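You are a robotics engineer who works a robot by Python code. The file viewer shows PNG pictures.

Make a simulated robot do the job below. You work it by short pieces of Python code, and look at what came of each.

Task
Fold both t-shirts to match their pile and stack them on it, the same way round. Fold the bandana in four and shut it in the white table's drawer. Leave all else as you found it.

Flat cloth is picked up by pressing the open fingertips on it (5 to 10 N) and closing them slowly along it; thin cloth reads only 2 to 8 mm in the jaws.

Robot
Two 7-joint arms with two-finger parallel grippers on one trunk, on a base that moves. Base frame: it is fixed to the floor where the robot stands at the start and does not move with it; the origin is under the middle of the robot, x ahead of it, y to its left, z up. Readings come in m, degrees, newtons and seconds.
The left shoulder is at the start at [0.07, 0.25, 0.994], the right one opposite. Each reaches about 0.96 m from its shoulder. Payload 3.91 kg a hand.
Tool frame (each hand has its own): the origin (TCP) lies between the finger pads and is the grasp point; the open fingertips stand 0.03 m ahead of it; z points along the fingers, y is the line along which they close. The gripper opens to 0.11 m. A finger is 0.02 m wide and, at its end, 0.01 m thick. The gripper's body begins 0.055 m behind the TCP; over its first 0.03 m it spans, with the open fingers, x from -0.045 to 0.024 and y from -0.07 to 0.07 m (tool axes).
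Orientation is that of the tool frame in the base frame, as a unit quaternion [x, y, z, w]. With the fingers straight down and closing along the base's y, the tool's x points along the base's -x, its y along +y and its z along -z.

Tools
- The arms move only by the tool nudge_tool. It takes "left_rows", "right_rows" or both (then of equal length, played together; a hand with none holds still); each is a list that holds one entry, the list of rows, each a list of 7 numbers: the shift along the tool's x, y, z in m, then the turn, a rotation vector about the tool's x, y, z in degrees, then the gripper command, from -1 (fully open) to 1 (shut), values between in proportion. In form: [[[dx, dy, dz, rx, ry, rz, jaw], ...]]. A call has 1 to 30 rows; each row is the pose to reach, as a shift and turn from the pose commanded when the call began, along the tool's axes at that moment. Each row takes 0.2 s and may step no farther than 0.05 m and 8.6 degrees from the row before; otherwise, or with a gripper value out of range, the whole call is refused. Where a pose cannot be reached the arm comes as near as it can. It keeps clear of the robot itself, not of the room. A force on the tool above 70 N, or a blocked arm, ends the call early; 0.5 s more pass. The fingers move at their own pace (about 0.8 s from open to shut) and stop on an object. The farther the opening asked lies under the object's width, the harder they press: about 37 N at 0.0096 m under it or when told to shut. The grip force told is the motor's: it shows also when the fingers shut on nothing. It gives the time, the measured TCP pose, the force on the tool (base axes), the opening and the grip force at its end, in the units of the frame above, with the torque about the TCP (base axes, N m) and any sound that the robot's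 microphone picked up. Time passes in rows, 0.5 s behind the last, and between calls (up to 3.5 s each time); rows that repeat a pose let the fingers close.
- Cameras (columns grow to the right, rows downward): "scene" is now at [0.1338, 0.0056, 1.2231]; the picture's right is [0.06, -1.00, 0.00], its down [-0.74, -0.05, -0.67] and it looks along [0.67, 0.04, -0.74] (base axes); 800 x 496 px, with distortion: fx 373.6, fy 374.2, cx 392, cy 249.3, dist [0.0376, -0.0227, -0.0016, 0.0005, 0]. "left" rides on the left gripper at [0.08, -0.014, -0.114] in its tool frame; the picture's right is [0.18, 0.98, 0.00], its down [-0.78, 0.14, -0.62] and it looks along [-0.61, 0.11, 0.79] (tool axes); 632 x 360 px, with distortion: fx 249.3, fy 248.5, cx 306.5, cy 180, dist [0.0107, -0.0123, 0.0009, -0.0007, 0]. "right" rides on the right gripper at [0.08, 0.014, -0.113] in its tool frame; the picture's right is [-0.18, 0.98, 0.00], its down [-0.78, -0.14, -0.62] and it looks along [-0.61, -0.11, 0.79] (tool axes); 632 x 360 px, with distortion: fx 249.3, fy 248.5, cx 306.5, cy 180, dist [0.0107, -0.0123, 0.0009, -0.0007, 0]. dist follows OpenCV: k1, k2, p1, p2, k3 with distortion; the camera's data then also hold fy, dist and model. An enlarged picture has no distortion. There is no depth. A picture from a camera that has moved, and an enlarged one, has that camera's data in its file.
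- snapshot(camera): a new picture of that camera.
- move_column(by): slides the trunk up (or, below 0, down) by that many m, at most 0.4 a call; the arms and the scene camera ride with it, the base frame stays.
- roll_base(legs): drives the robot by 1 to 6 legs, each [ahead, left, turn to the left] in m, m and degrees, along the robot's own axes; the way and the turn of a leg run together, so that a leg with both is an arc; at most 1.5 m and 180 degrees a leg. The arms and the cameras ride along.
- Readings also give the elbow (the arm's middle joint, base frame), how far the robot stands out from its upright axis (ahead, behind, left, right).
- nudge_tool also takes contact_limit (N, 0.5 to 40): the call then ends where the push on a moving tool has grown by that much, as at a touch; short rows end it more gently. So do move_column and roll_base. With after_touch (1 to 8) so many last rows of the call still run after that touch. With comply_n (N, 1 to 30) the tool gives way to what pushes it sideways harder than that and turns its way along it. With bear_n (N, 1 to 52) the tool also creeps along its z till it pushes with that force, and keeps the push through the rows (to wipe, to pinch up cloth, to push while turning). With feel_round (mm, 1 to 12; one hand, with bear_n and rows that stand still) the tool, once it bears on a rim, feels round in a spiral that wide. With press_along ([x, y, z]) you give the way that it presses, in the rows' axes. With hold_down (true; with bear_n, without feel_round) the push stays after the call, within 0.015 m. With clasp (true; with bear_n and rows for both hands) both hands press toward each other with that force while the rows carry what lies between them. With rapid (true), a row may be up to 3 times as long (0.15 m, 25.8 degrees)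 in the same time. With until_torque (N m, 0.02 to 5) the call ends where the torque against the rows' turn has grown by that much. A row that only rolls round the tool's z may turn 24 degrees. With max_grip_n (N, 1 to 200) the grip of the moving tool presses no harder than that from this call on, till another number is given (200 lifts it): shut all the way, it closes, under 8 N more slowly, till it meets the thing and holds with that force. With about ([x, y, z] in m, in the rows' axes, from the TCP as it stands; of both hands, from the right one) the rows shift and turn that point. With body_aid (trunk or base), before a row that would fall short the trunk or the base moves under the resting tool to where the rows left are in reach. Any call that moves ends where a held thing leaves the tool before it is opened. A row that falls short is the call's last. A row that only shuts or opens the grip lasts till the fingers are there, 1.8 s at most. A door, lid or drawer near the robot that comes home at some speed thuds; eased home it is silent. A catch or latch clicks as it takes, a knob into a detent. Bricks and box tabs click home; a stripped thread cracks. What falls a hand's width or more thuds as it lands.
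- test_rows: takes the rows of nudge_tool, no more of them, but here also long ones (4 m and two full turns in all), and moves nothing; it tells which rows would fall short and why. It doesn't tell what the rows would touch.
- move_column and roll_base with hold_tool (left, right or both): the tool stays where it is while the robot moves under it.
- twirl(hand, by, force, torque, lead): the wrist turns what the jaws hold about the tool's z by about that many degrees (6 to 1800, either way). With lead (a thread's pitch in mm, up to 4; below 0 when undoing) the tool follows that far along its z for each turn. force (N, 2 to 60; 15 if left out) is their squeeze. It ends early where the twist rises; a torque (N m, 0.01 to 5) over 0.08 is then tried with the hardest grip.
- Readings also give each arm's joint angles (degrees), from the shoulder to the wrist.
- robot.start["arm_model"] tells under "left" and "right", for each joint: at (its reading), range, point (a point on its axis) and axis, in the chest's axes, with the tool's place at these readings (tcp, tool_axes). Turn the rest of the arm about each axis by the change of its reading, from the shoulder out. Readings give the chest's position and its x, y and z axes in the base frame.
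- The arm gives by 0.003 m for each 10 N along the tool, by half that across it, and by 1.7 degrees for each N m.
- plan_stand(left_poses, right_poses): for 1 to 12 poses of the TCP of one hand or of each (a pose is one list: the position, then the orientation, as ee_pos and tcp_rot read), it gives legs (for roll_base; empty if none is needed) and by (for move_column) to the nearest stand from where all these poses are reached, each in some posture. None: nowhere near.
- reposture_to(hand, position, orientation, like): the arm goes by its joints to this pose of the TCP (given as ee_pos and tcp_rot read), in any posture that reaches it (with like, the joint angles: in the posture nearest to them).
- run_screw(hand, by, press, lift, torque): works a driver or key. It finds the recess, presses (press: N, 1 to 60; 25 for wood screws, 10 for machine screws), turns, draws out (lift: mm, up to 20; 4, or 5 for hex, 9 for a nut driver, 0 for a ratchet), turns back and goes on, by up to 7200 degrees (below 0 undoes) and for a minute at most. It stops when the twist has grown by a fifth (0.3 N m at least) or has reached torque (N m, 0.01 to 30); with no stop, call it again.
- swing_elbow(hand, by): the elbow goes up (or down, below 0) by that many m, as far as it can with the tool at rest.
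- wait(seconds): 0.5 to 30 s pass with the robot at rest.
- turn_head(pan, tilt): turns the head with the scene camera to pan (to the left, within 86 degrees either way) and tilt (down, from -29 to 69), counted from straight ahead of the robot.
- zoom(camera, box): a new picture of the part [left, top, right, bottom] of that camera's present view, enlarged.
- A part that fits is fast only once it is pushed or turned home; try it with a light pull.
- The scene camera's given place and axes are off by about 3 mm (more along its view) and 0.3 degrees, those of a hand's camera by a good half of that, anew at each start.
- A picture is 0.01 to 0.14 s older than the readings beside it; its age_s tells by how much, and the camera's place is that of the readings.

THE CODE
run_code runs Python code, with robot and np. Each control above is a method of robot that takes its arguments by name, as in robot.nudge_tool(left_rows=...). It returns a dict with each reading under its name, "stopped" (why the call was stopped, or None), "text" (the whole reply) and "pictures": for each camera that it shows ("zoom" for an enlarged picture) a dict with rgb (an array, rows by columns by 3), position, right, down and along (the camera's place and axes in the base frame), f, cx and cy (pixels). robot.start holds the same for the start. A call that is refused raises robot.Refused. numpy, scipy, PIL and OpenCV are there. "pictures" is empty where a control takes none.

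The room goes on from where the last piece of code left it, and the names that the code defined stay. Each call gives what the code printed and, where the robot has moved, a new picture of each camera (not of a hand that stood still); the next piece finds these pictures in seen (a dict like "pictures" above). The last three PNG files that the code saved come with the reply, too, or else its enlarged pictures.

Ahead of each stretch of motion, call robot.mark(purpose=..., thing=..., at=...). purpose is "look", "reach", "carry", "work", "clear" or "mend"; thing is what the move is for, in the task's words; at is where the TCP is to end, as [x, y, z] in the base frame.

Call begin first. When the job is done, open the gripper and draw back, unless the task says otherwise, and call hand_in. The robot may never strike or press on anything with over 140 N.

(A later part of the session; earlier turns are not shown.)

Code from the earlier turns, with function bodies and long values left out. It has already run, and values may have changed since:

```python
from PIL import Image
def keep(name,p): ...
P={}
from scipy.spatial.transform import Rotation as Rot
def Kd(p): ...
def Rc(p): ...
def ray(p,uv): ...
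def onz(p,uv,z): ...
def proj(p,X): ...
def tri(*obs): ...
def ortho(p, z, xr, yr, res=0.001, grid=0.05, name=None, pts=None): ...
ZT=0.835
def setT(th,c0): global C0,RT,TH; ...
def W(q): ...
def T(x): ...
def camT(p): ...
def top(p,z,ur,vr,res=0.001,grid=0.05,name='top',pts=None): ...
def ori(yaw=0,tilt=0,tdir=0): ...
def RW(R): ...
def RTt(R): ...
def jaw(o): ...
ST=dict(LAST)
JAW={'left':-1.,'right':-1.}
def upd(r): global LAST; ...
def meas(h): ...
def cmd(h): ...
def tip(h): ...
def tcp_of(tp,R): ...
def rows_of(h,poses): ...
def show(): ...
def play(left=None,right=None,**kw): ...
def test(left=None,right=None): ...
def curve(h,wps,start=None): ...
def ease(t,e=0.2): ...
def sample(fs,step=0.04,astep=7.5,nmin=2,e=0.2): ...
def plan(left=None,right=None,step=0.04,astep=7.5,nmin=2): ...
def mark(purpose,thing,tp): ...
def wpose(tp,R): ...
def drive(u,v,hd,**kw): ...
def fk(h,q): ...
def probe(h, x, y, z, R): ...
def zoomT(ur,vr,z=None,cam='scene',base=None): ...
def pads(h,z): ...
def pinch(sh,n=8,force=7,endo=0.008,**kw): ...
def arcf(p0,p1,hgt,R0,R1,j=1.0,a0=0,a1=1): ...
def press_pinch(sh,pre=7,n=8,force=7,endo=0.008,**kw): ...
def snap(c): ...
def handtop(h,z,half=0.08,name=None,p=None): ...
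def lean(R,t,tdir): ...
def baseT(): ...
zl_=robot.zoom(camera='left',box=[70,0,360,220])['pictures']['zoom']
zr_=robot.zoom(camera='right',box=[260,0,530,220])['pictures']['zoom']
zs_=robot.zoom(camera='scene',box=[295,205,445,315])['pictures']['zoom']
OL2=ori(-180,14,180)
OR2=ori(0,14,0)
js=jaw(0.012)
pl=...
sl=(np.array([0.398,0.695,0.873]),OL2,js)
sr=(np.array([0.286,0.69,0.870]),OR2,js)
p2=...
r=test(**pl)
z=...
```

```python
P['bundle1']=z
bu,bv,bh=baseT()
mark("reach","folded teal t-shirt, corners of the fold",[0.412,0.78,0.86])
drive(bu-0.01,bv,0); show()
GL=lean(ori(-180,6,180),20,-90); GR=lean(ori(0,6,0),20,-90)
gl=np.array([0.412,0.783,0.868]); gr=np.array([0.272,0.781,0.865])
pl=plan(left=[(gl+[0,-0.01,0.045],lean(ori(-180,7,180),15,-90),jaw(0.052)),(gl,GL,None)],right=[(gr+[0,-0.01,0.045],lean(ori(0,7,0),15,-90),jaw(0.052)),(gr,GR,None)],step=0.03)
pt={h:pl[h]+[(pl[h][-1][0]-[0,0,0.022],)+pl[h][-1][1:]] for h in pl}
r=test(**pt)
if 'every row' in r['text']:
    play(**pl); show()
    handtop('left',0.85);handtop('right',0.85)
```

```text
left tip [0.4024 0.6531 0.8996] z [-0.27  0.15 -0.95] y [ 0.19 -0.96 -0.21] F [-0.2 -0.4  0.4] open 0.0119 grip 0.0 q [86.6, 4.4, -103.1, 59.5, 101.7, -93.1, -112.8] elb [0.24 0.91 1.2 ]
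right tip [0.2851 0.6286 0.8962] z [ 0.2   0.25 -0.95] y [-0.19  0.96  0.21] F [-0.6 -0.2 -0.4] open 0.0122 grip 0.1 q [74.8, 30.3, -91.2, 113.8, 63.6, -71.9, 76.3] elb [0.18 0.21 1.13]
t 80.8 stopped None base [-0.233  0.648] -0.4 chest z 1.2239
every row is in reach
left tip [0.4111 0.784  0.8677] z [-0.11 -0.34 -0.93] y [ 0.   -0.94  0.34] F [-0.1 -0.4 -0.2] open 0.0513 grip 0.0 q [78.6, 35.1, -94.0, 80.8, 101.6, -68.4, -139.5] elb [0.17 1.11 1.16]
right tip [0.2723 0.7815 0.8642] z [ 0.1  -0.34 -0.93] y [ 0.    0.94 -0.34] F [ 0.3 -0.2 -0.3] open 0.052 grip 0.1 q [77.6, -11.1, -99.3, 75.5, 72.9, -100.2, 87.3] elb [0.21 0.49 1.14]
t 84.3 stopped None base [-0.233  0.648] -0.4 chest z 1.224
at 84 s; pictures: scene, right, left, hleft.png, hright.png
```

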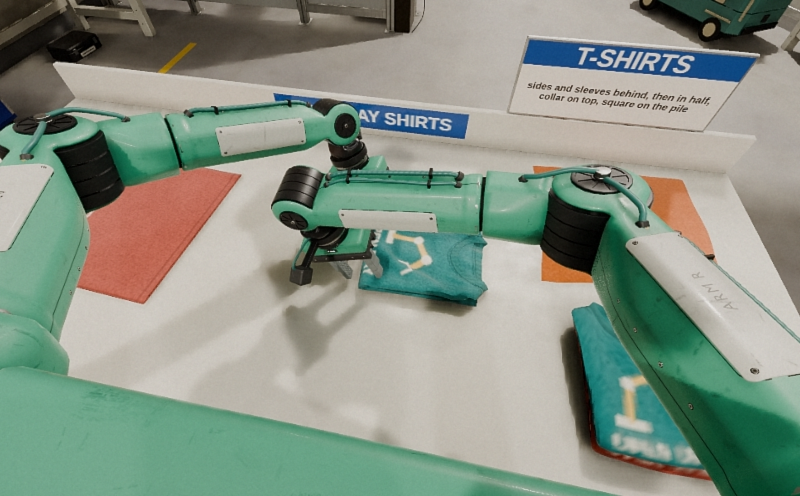

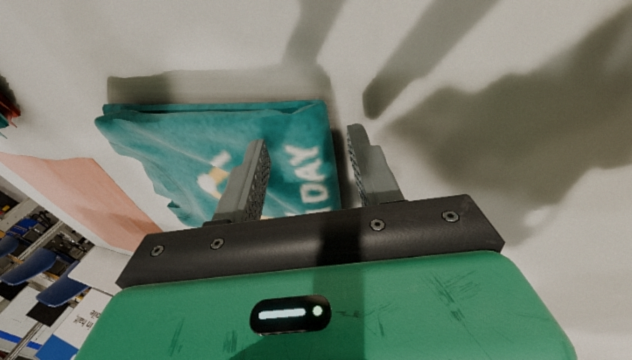

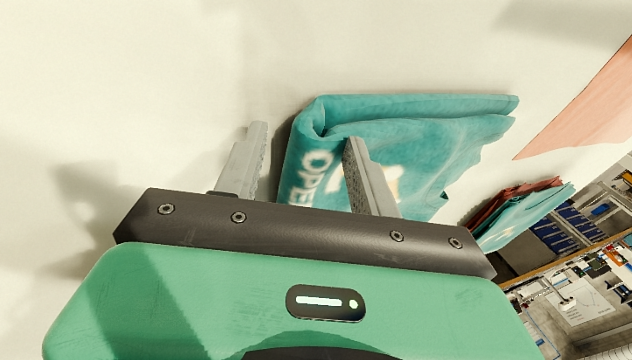

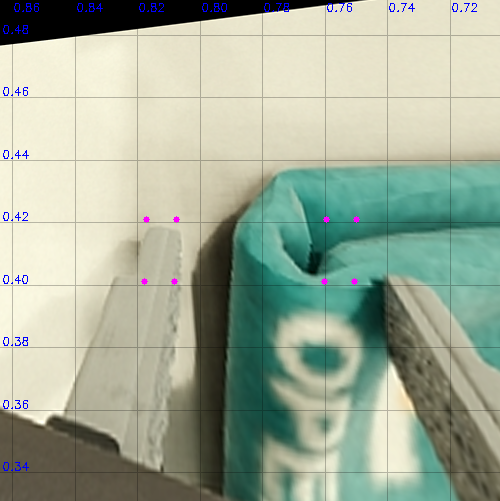

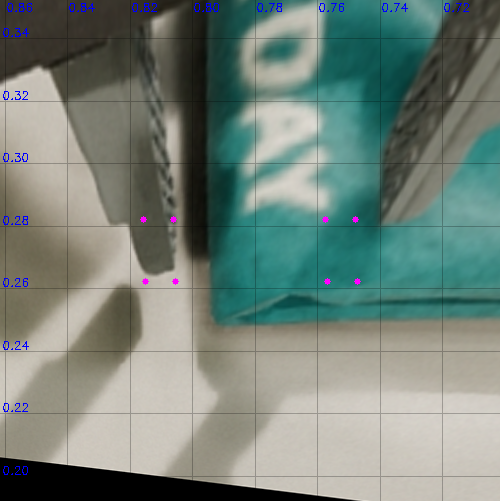

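```python
gl=np.array([0.410,0.773,0.859]); gr=np.array([0.273,0.774,0.855])
mark("reach","folded teal t-shirt, corners of the fold",gl)
play(**plan(left=[(gl,GL,None)],right=[(gr,GR,None)],nmin=3))
def nose_pinch(hs,d,th,pre=5,n=9,endo=0.012,force=4):
    pl={}
    for h in hs:
        p,R=cmd(h); o=ST[h+'_opening']; dd=np.array([d[0]*np.cos(np.radians(th)),d[1]*np.cos(np.radians(th)),-np.sin(np.radians(th))*0.8]); L=[(p,R,JAW[h])]*pre
        for i in range(1,n+1):
            oi=o+(endo-o)*i/n; L.append((p+dd*(o-oi)/2,R,jaw(oi)))
        L+=[(L[-1][0],R,1.0)]*3; pl[h]=L
    return play(**pl,bear_n=force)
nose_pinch(('left','right'),(0,-0.95),20); show()
for h in('left','right'): robot.zoom(camera=h,box=[200,70,420,210])
```

```text
left tip [0.4097 0.7534 0.8508] z [-0.1  -0.35 -0.93] y [-0.   -0.94  0.35] F [-0.9 -0.   4.3] open 0.0078 grip 14.9 q [76.7, 31.8, -93.8, 79.4, 100.0, -66.8, -138.0] elb [0.18 1.09 1.14]
right tip [0.2736 0.7549 0.8482] z [ 0.1  -0.34 -0.93] y [-0.    0.94 -0.34] F [0.9 0.6 4.2] open 0.0082 grip 21.8 q [76.4, -7.4, -100.2, 79.0, 71.4, -99.1, 87.3] elb [0.22 0.47 1.13]
t 93.6 stopped None base [-0.233  0.648] -0.4 chest z 1.2239
at 94 s; pictures: scene, right, left, 121_zoom.png, 122_zoom.png
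```

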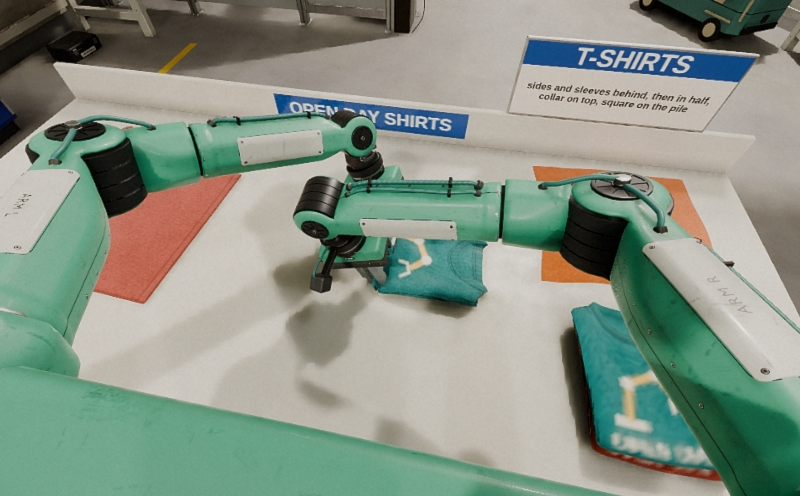

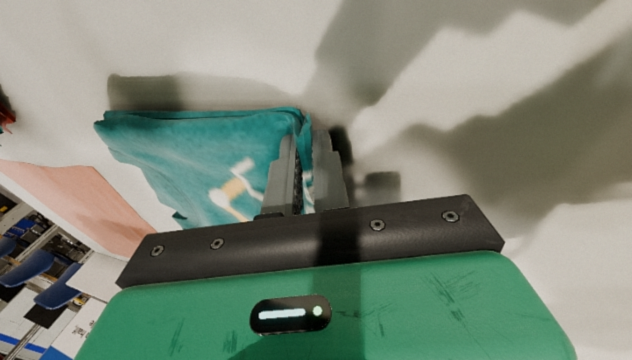

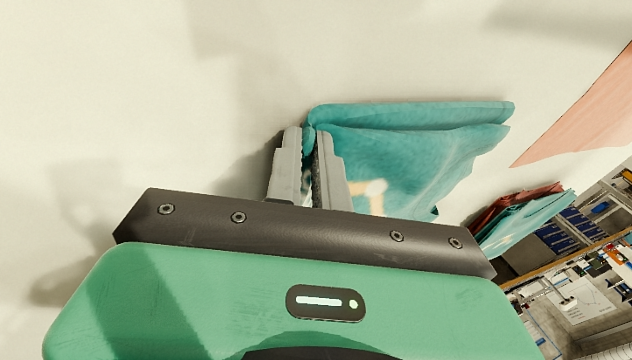

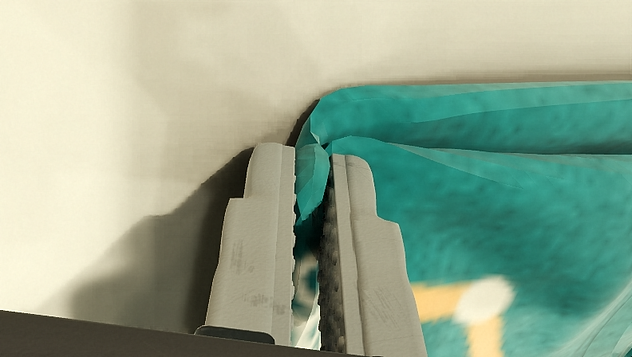

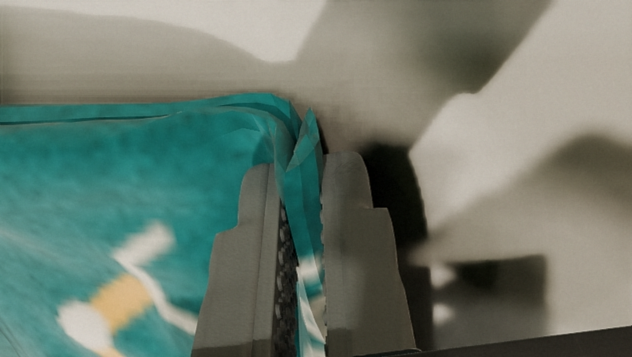

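```python
L0=tip('left');R0=tip('right')
mark("carry","folded teal t-shirt",[0.41,0.68,1.11])
pl=plan(left=[(L0+[0,-0.008,0.045],None,None),([0.41,0.68,0.985],lean(ori(-180,6,180),14,-90),None)],right=[(R0+[0,-0.009,0.045],None,None),([0.2735,0.68,0.982],lean(ori(0,6,0),14,-90),None)],step=0.022)
r=test(**pl)
if 'every row' in r['text']:
    play(**pl)
    upd(robot.move_column(by=0.125)); show()
```

```text
every row is in reach
left tip [0.4106 0.6797 1.1079] z [-0.1  -0.24 -0.97] y [-0.   -0.97  0.24] F [-0.8 -0.4 -0.5] open 0.0075 grip 14.4 q [89.0, 23.0, -92.5, 80.6, 101.9, -78.6, -124.5] elb [0.21 1.03 1.34]
right tip [0.274  0.6798 1.1053] z [ 0.11 -0.24 -0.96] y [ 0.    0.97 -0.24] F [ 1.1 -0.3 -0.7] open 0.0078 grip 20.4 q [91.0, 7.3, -95.7, 99.2, 84.1, -98.5, 90.7] elb [0.23 0.36 1.36]
t 98.3 stopped None base [-0.233  0.648] -0.4 chest z 1.3512
at 98 s; pictures: scene, right, left
```

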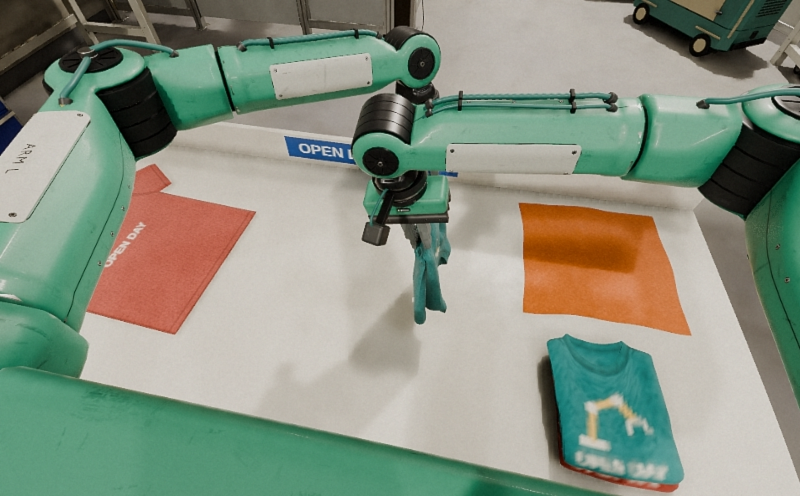

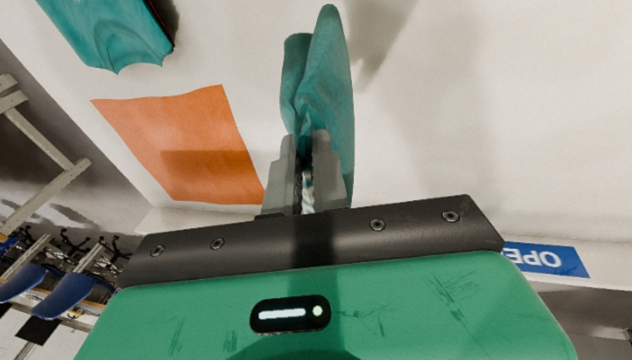

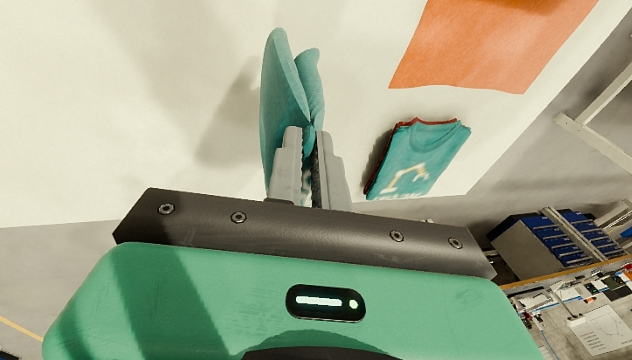

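```python
def pairf(dmid,ang,extra=None):
    """rigid turn of both hands about the vertical through their middle, with a shift"""
    S={h:(cmd(h)[0]+cmd(h)[1].apply([0,0,0.03]),cmd(h)[1]) for h in('left','right')}
    m=(S['left'][0]+S['right'][0])/2; dmid=np.array(dmid,float)
    def mk(h):
        def f(t):
            Z=Rot.from_euler('z',ang*t,degrees=True); R=Z*S[h][1]
            if extra: R=extra(R,t)
            return tcp_of(m+dmid*t+Z.apply(S[h][0]-m),R),R,JAW[h]
        return f
    return dict(left=mk('left'),right=mk('right')),m
fs,m=pairf([0.385-0.342,0.646-0.68,0.004],90)
mark("carry","folded teal t-shirt",[0.255,0.385,1.11])
pl=plan(**fs,step=0.03,astep=6); r=test(**pl)
if 'every row' in r['text']:
    play(**pl); show()
    drive(-0.365,0.318,0); show()
    upd(robot.turn_head(pan=0,tilt=58))
```

```text
every row is in reach
left tip [0.3846 0.7137 1.1133] z [ 0.24 -0.1  -0.97] y [ 0.97 -0.    0.24] F [-0.1 -0.4 -0.7] open 0.0071 grip 12.5 q [95.3, 30.0, -99.7, 102.1, 81.1, -72.4, -16.3] elb [0.19 1.08 1.38]
right tip [0.3836 0.5771 1.11  ] z [ 0.24  0.1  -0.96] y [-0.97  0.   -0.24] F [-0.6  0.3 -0.9] open 0.0075 grip 19.3 q [93.1, 30.0, -97.5, 102.2, 79.2, -73.7, -16.4] elb [0.19 0.21 1.37]
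t 103.5 stopped None base [-0.233  0.648] -0.4 chest z 1.3488
left tip [0.2536 0.3955 1.1136] z [ 0.24 -0.1  -0.97] y [0.97 0.02 0.24] F [-0.2 -0.6 -0.1] open 0.0071 grip 13.4 q [95.2, 30.0, -99.7, 102.1, 81.0, -72.4, -16.3] elb [0.06 0.76 1.38]
right tip [0.2554 0.259  1.1111] z [ 0.24  0.11 -0.96] y [-0.97 -0.01 -0.24] F [-0.5  0.4 -0.8] open 0.0075 grip 19.0 q [93.1, 30.0, -97.5, 102.2, 79.3, -73.7, -16.4] elb [ 0.07 -0.11  1.37]
t 106.3 stopped None base [-0.365  0.323] 1.2 chest z 1.3489
at 108 s; pictures: scene, right, left
```

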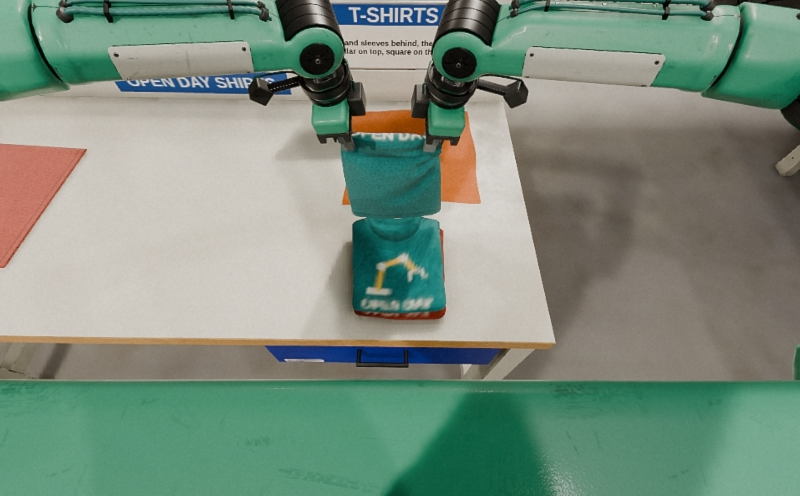

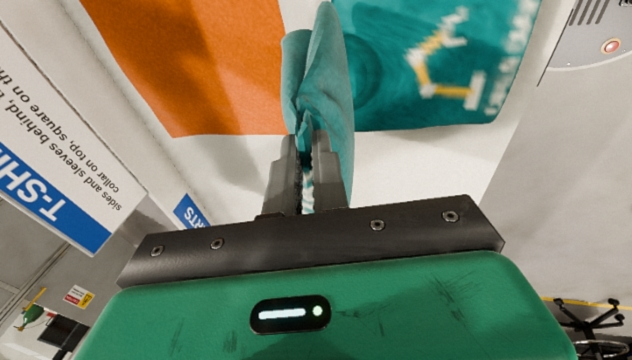

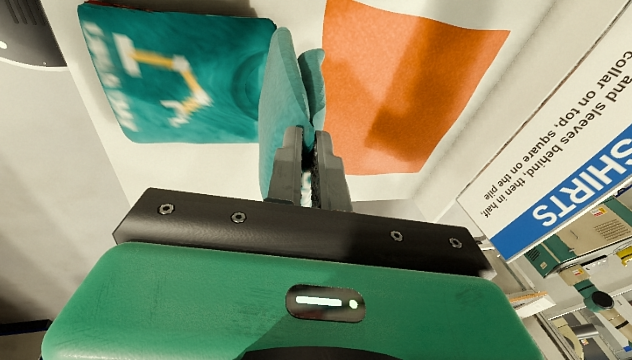

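```python
s=seen['scene']; P['s6']=s
print('corner',onz(camT(s),(555,342),ZT),onz(camT(s),(10,336),ZT))
z=zoomT((-0.02,0.4),(0.12,0.52),z=0.875)
top(z,0.875,(-0.02,0.36),(0.12,0.52),0.0006,name='t5')
z2=robot.zoom(camera='scene',box=[300,110,490,240])['pictures']['zoom']
Image.fromarray(z2['rgb']).save('z2.png')
for n,o in [('hem L',[(s,(353,213)),(seen['left'],(281,27))]),('hem R',[(s,(440,211)),(seen['right'],(325,2))])]:
    X,e=tri(*o); print(n,T(X).round(4),e)
```

```text
corner [0.00304465 0.00138918 0.835     ] [-0.00145146  1.08309211  0.835     ]
hem L [0.2661 0.413  0.9027] [0.0016, 0.0016]
hem R [0.2749 0.2204 0.9001] [0.0007, 0.0007]
at 108 s; pictures: t5.png, z2.png
```

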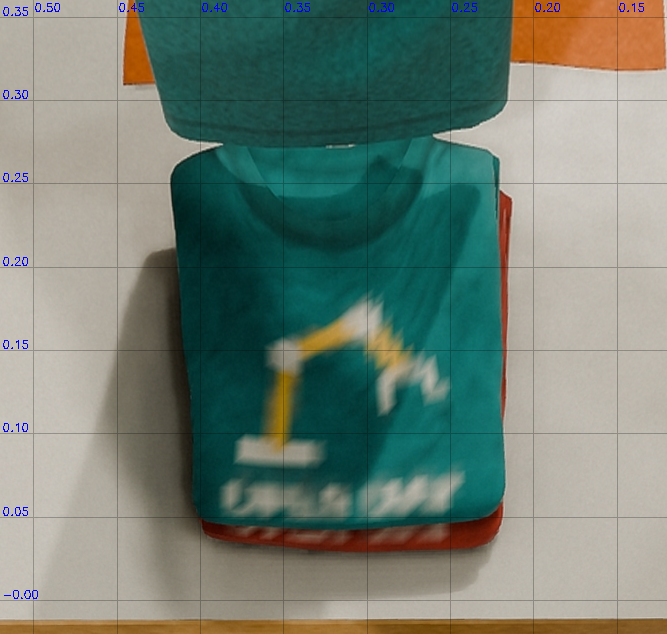

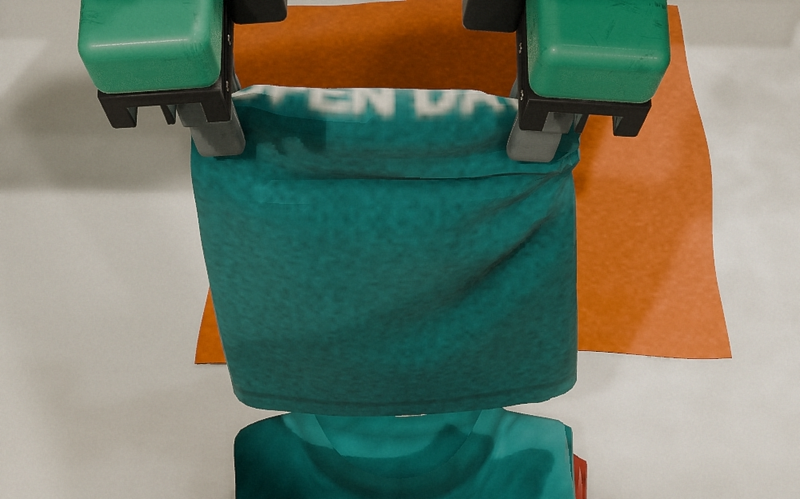

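```python
def PL(t): return lean(ori(-90,6,-90),t,0)
def PR(t): return lean(ori(90,6,90),t,0)
print(PL(14).apply([0,0,1]),PR(14).apply([0,0,1]))
hw=0.0683; dzl=0.0025
def both(wps): 
    return dict(left=[([u,v+hw,z+dzl],PL(t),j) for u,v,z,t,j in wps],right=[([u,v-hw,z],PR(t),j) for u,v,z,t,j in wps])
mark("carry","folded teal t-shirt onto the pile",[0.066,0.384,0.893])
pl=plan(**both([(0.262,0.327,1.087,24,None),(0.20,0.323,1.035,32,None),(0.15,0.320,0.992,38,None)]),step=0.015,astep=4)
r=test(**pl)
if 'every row' in r['text']:
    play(**pl); show()
    for h in('left','right'): robot.zoom(camera=h,box=[130,0,500,210])
```

```text
[ 0.24059662 -0.10452846 -0.96498034] [ 0.24059662  0.10452846 -0.96498034]
every row is in reach
left tip [0.1496 0.3883 0.9941] z [ 0.61 -0.11 -0.78] y [0.79 0.   0.61] F [-0.3 -0.6 -0.1] open 0.0071 grip 13.0 q [80.7, 30.6, -112.8, 125.4, 26.9, -76.2, 18.0] elb [0.05 0.76 1.29]
right tip [0.1502 0.251  0.9919] z [ 0.61  0.11 -0.78] y [-0.79  0.   -0.62] F [-0.5  1.4 -1.4] open 0.0075 grip 18.9 q [78.3, 32.5, -110.9, 126.0, 25.5, -77.8, 17.2] elb [ 0.05 -0.13  1.27]
t 112.0 stopped None base [-0.365  0.323] 1.2 chest z 1.3488
at 112 s; pictures: scene, right, left, 138_zoom.png, 139_zoom.png
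```

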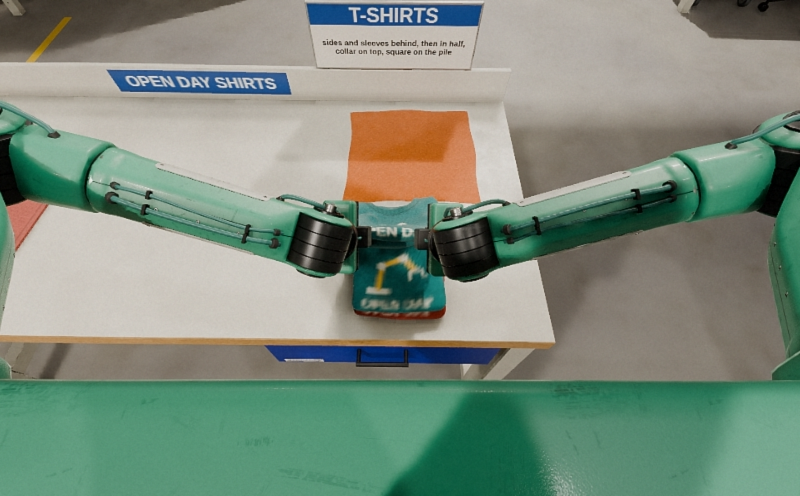

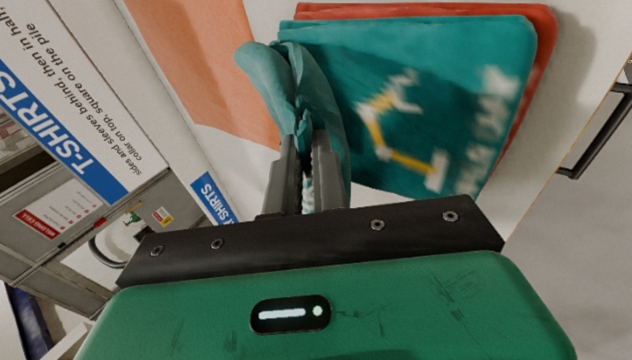

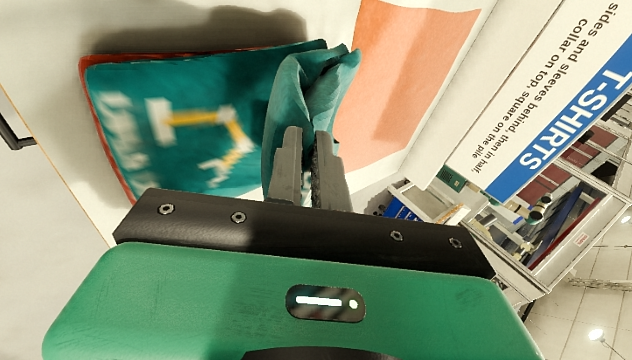

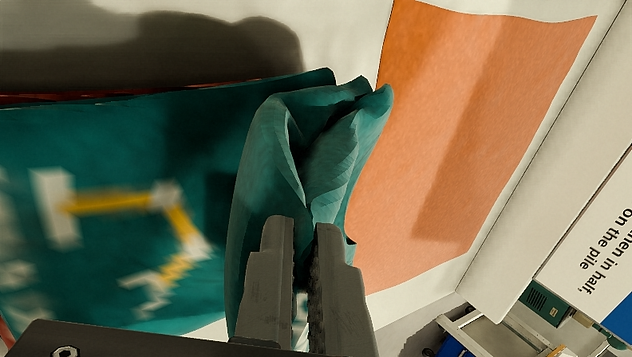

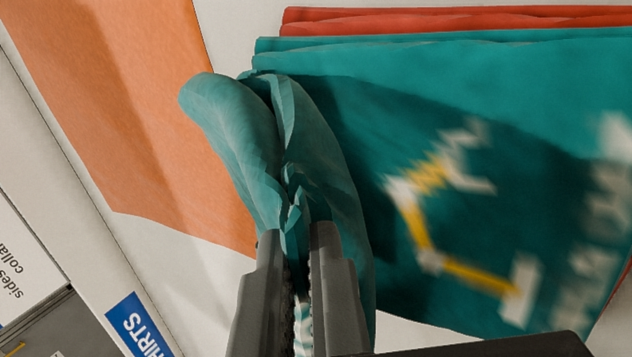

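```python
pl=plan(**both([(0.10,0.317,0.945,43,None),(0.068,0.315,0.897,46,None)]),step=0.015,astep=4)
r=test(**pl)
if 'every row' in r['text']:
    play(**pl); show()
    z=zoomT((-0.02,0.4),(0.12,0.52),z=0.89)
    top(z,0.895,(-0.02,0.36),(0.12,0.52),0.0006,name='t5')
    for h in('left','right'): Image.fromarray(robot.zoom(camera=h,box=[130,0,500,210])['pictures']['zoom']['rgb']).save('z'+h+'.png')
```

```text
every row is in reach
left tip [0.0689 0.384  0.8997] z [ 0.72 -0.1  -0.69] y [ 0.69 -0.    0.72] F [-0.1 -0.6 -0.3] open 0.0071 grip 12.7 q [65.5, 25.1, -123.6, 124.4, -0.1, -87.8, 29.5] elb [0.03 0.73 1.19]
right tip [0.0676 0.2469 0.8971] z [ 0.72  0.1  -0.69] y [-0.69 -0.   -0.72] F [-0.5  1.6 -0.9] open 0.0075 grip 18.9 q [63.6, 28.2, -122.6, 125.4, -2.2, -87.9, 28.8] elb [ 0.03 -0.1   1.18]
t 115.2 stopped None base [-0.365  0.323] 1.2 chest z 1.3488
at 115 s; pictures: scene, right, left, t5.png, zleft.png, zright.png
```

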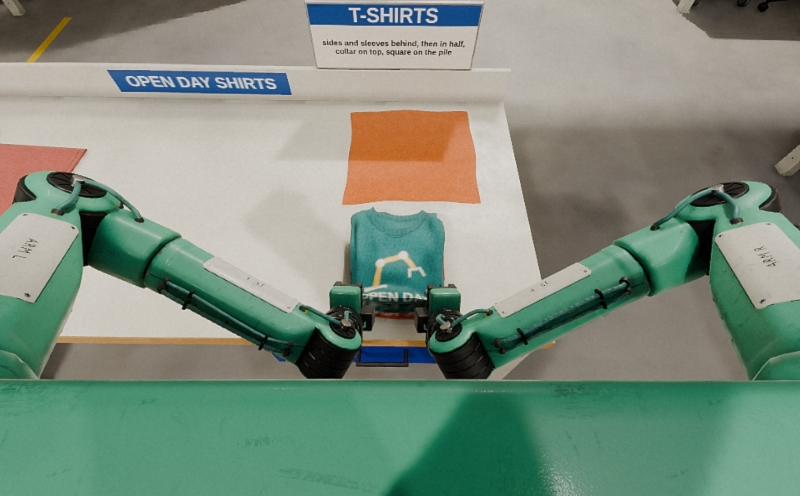

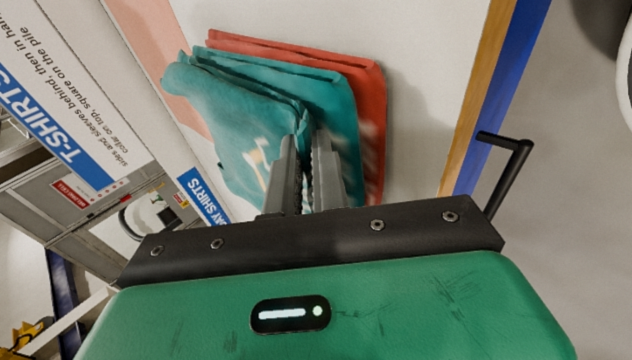

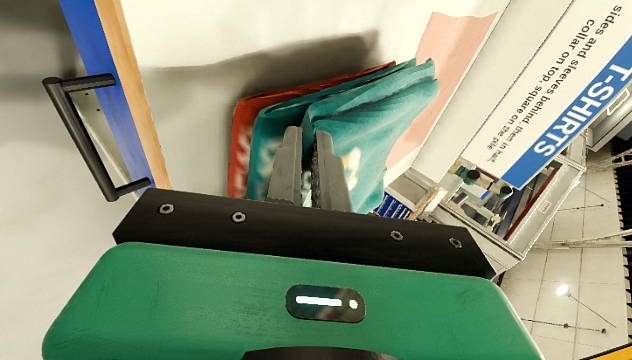

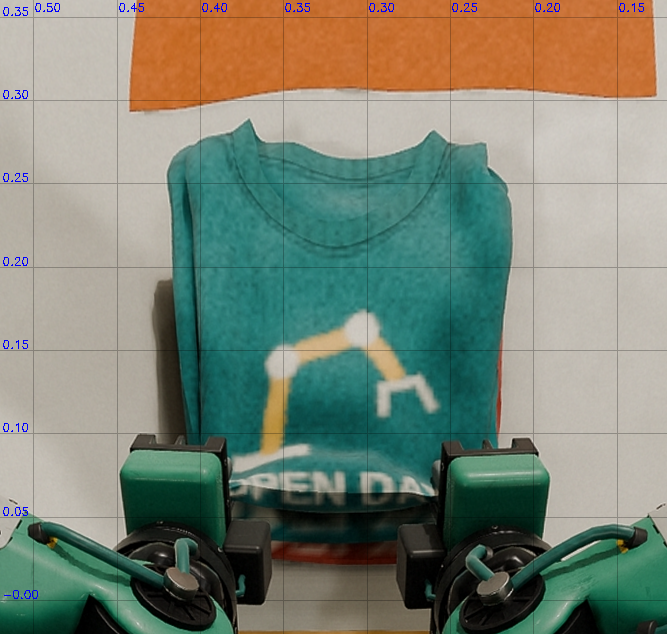

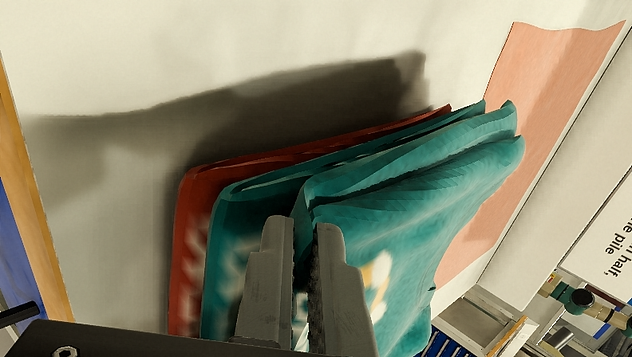

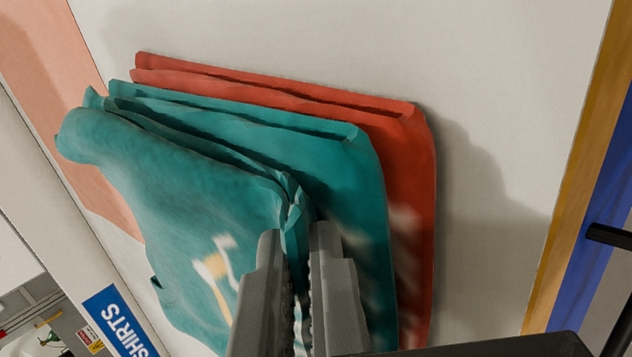

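```python
mark("clear","folded teal t-shirt",[0.0,0.39,0.95])
JAW['left']=JAW['right']=jaw(0.01)
pl=plan(**both([(0.066,0.315,0.899,48,jaw(0.028)),(0.045,0.315,0.905,50,jaw(0.04)),(0.015,0.315,0.92,50,jaw(0.045))]),step=0.008,astep=4)
p2=plan(left=curve('left',[([0.0,0.46,0.98],lean(ori(-90),25,0),None)],start=(np.array([0.015,0.315+hw,0.92+dzl]),PL(50),jaw(0.045))),
        right=curve('right',[([0.0,0.17,0.98],lean(ori(90),25,0),None)],start=(np.array([0.015,0.315-hw,0.92]),PR(50),jaw(0.045))),step=0.03)
for h in pl: pl[h]+=p2[h]
r=test(**pl)
if 'every row' in r['text']:
    play(**pl); show()
    z=zoomT((-0.02,0.4),(0.12,0.52),z=0.89)
    top(z,0.895,(-0.02,0.36),(0.12,0.52),0.0006,name='t5')
```

```text
every row is in reach
left tip [-1.000e-04  4.597e-01  9.808e-01] z [ 0.42 -0.   -0.91] y [ 0.91 -0.    0.42] F [ 0.1 -0.  -0.1] open 0.0439 grip 0.0 q [74.3, 38.4, -114.7, 143.1, 31.0, -89.5, 21.8] elb [0.01 0.81 1.25]
right tip [8.000e-04 1.705e-01 9.801e-01] z [ 0.42 -0.   -0.91] y [-0.91 -0.   -0.42] F [-0.1  0.1 -0.7] open 0.0435 grip 0.1 q [72.5, 41.6, -113.7, 144.2, 29.8, -90.2, 20.7] elb [ 0.01 -0.18  1.25]
t 119.1 stopped None base [-0.365  0.323] 1.2 chest z 1.3484
at 119 s; pictures: scene, right, left, t5.png
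```

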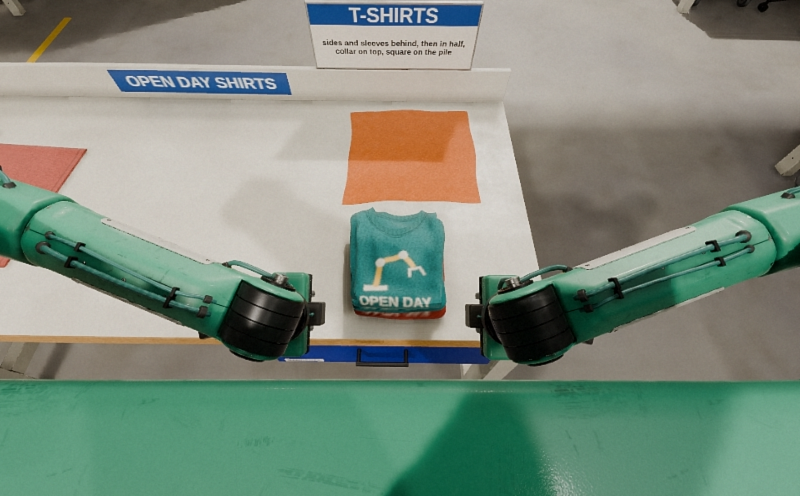

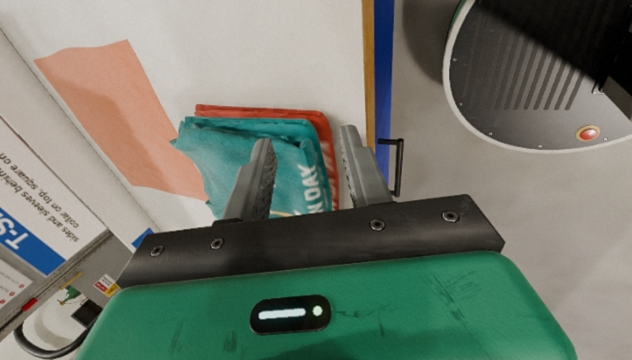

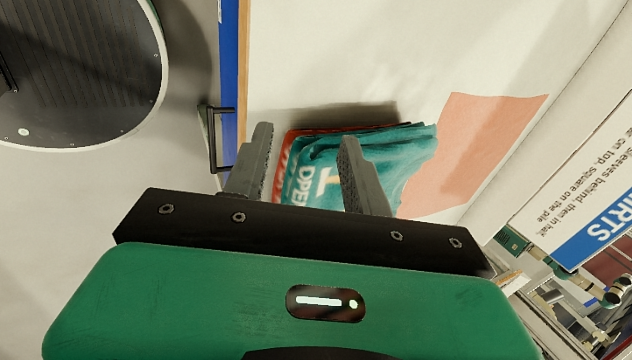

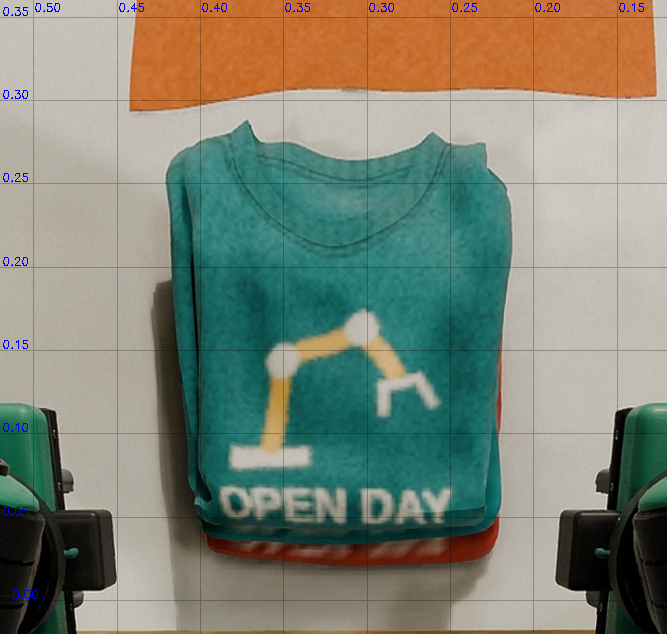

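```python
P['pile3']=z
mark("reach","red t-shirt",[0.04,1.49,0.98])
drive(-0.33,1.355,0); show()
s=snap('scene'); P['s7']=s
top(s,ZT+0.006,(-0.03,0.76),(1.0,1.82),0.001,name='t5');
```

```text
left tip [0.0561 1.4873 0.9799] z [ 0.42 -0.02 -0.91] y [ 0.91 -0.03  0.42] F [-0.1 -0.3  0.1] open 0.0439 grip 0.1 q [74.2, 38.3, -114.8, 143.1, 30.8, -89.6, 21.9] elb [0.08 1.83 1.25]
right tip [0.0459 1.1987 0.98  ] z [ 0.42 -0.02 -0.91] y [-0.91  0.03 -0.42] F [-0.5  0.1 -0.8] open 0.0435 grip 0.1 q [72.5, 41.5, -113.7, 144.2, 29.7, -90.3, 20.8] elb [0.04 0.85 1.25]
t 124.3 stopped None base [-0.313  1.356] -1.4 chest z 1.3487
at 124 s; pictures: scene, right, left, t5.png
```

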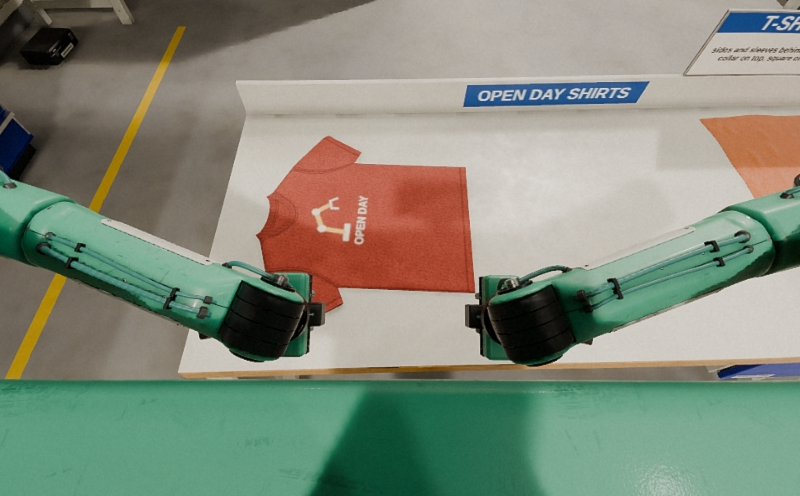

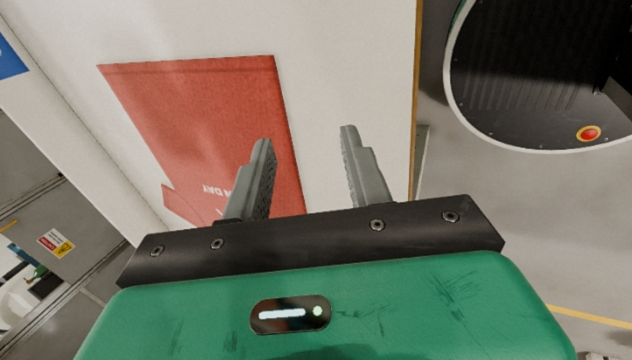

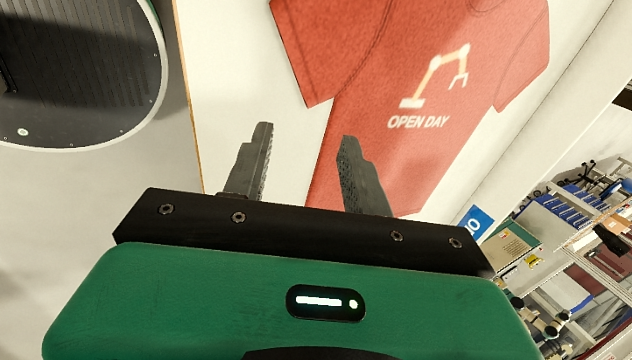

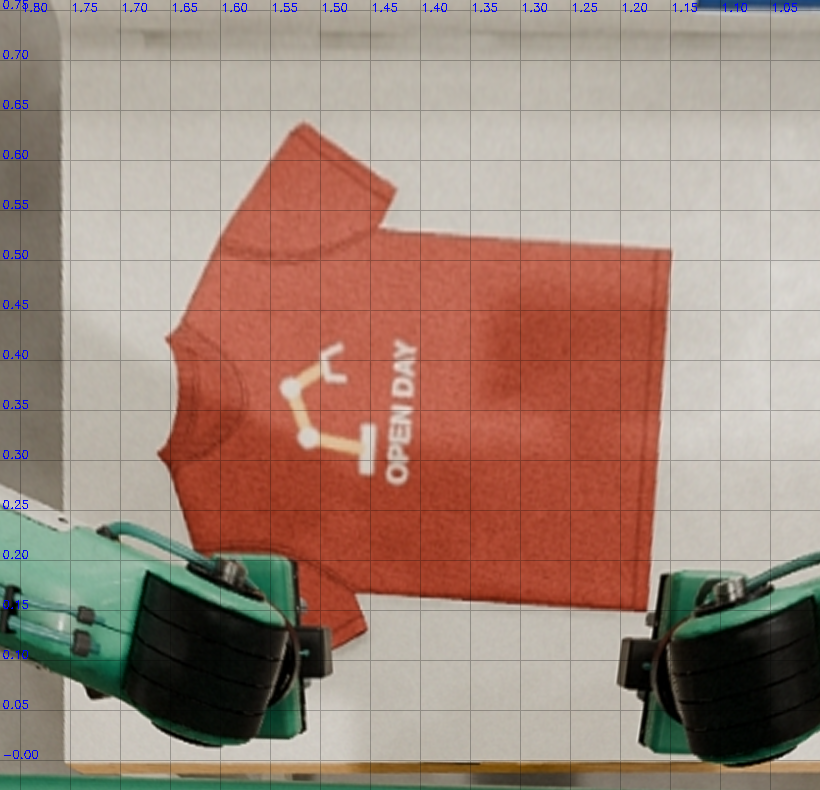

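```python
gl=np.array([0.1173,1.544,ZT+0.03]); gr=np.array([0.179,1.191,ZT+0.03])
mark("reach","red t-shirt, near sleeve and hem corner",gl)
pl=plan(left=[(gl+[-0.005,-0.003,0.025],ori(-94,3,0),jaw(0.05)),(gl,ori(-94),None)],right=[(gr+[-0.008,0,0.025],ori(86,3,0),jaw(0.046)),(gr,ori(86),None)],step=0.03)
r=test(**pl)
if 'every row' in r['text']:
    play(**pl); show()
    handtop('left',ZT+0.008);handtop('right',ZT+0.008)
```

```text
every row is in reach
left tip [0.117  1.5426 0.8653] z [ 0. -0. -1.] y [ 1.   -0.07  0.  ] F [ 0.1 -0.2 -0.2] open 0.05 grip 0.0 q [74.9, 44.0, -116.6, 116.4, 60.8, -63.3, -10.5] elb [0.06 1.86 1.26]
right tip [0.1792 1.1899 0.8649] z [ 0.  0. -1.] y [-1.    0.07  0.  ] F [-0.1 -0.5  0. ] open 0.0462 grip 0.1 q [72.1, 37.1, -108.2, 104.3, 67.0, -66.5, -12.9] elb [0.06 0.87 1.24]
t 126.7 stopped None base [-0.313  1.356] -1.4 chest z 1.3481
at 127 s; pictures: scene, right, left, hleft.png, hright.png
```

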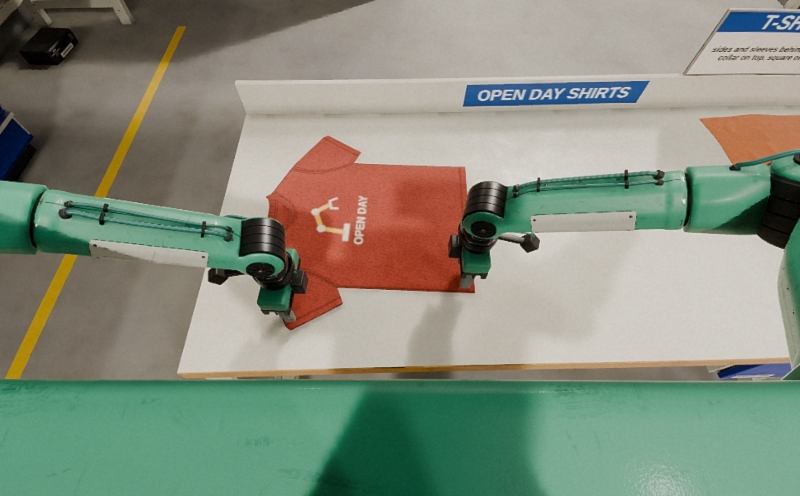

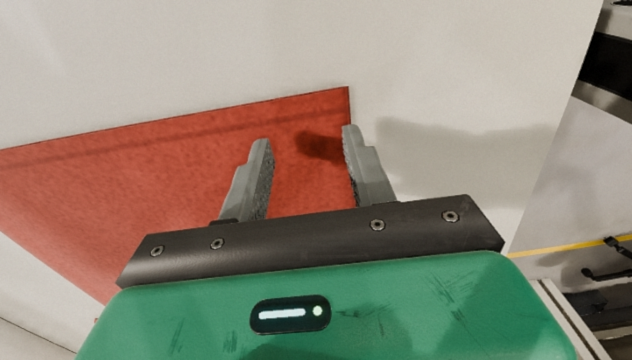

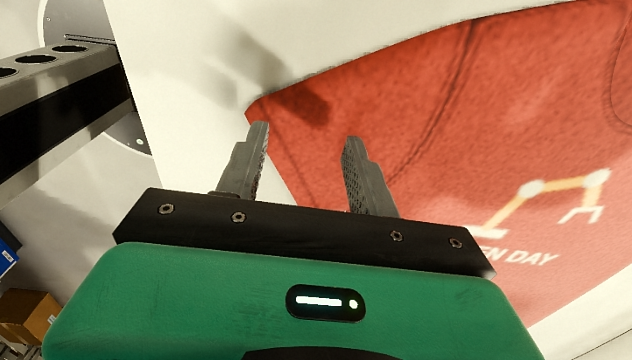

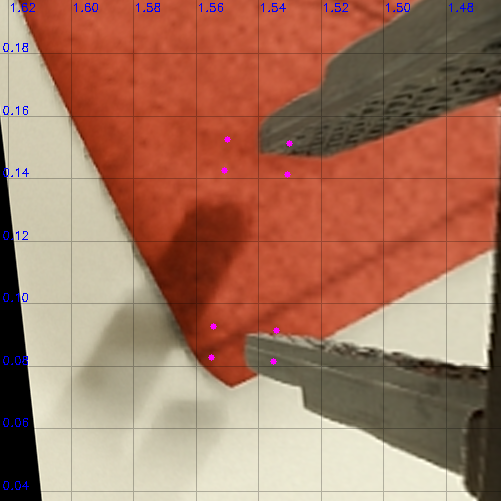

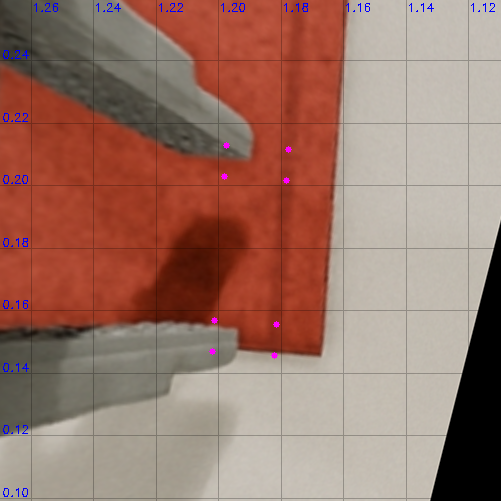

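```python
gl=np.array([0.113,1.543,ZT+0.016]); gr=np.array([0.177,1.186,ZT+0.013])
play(**plan(left=[(gl,ori(-94),None)],right=[(gr,ori(86),None)],nmin=2))
press_pinch({'left':(0.9,-0.06),'right':(0.9,-0.06)}); show()
for h in('left','right'): robot.zoom(camera=h,box=[200,70,420,210])
L0=tip('left');R0=tip('right'); print(np.linalg.norm(L0-R0))
vl,vr=1.535,1.186
liftL=[([0.15,1.540,0.93],ori(-93,3,0),None),([0.15,vl,1.08],ori(-90,10,0),None),([0.09,vl,1.27],ori(-90,20,0),None),([0.06,vl,1.37],ori(-90,25,0),None)]
liftR=[([0.18,1.186,0.87],ori(87,3,0),None),([0.155,vr,0.997],ori(90,10,0),None),([0.09,vr,1.184],ori(90,20,0),None),([0.06,vr,1.284],ori(90,25,0),None)]
pl=plan(left=liftL,right=liftR,step=0.035); r=test(**pl)
print([round(float(np.linalg.norm((a[0]+a[1].apply([0,0,.03]))-(b[0]+b[1].apply([0,0,.03])))),3) for a,b in zip(pl['left'],pl['right'])])
```

```text
left tip [0.1321 1.5419 0.8438] z [-0.  0. -1.] y [ 1.   -0.07 -0.  ] F [-1.5 -0.1  6.3] open 0.0034 grip 26.9 q [72.9, 42.3, -116.1, 111.4, 61.4, -61.5, -13.0] elb [0.06 1.86 1.25]
right tip [0.1936 1.1854 0.8417] z [ 0.  0. -1.] y [-1.    0.07 -0.  ] F [-1.1  0.5  6.2] open 0.0034 grip 36.6 q [70.7, 35.7, -108.9, 99.4, 67.1, -63.8, -15.7] elb [0.06 0.88 1.23]
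t 131.2 stopped None base [-0.313  1.356] -1.4 chest z 1.3493
0.3617954365750231
right hand would fall short: row 15, 16, 17, 18, 19, 20 (row 15: joint 4 at its end (1 is at the shoulder); short by 0.01 m and 1.0 degrees; the last pose is in reach with the trunk moved by -0.05 m; with body_aid the robot looks for a place from which the rows are in reach)
[0.361, 0.359, 0.357, 0.356, 0.355, 0.353, 0.352, 0.351, 0.352, 0.352, 0.353, 0.354, 0.355, 0.355, 0.356, 0.357, 0.358, 0.359, 0.359, 0.359]
at 131 s; pictures: scene, right, left, 163_zoom.png, 164_zoom.png
```

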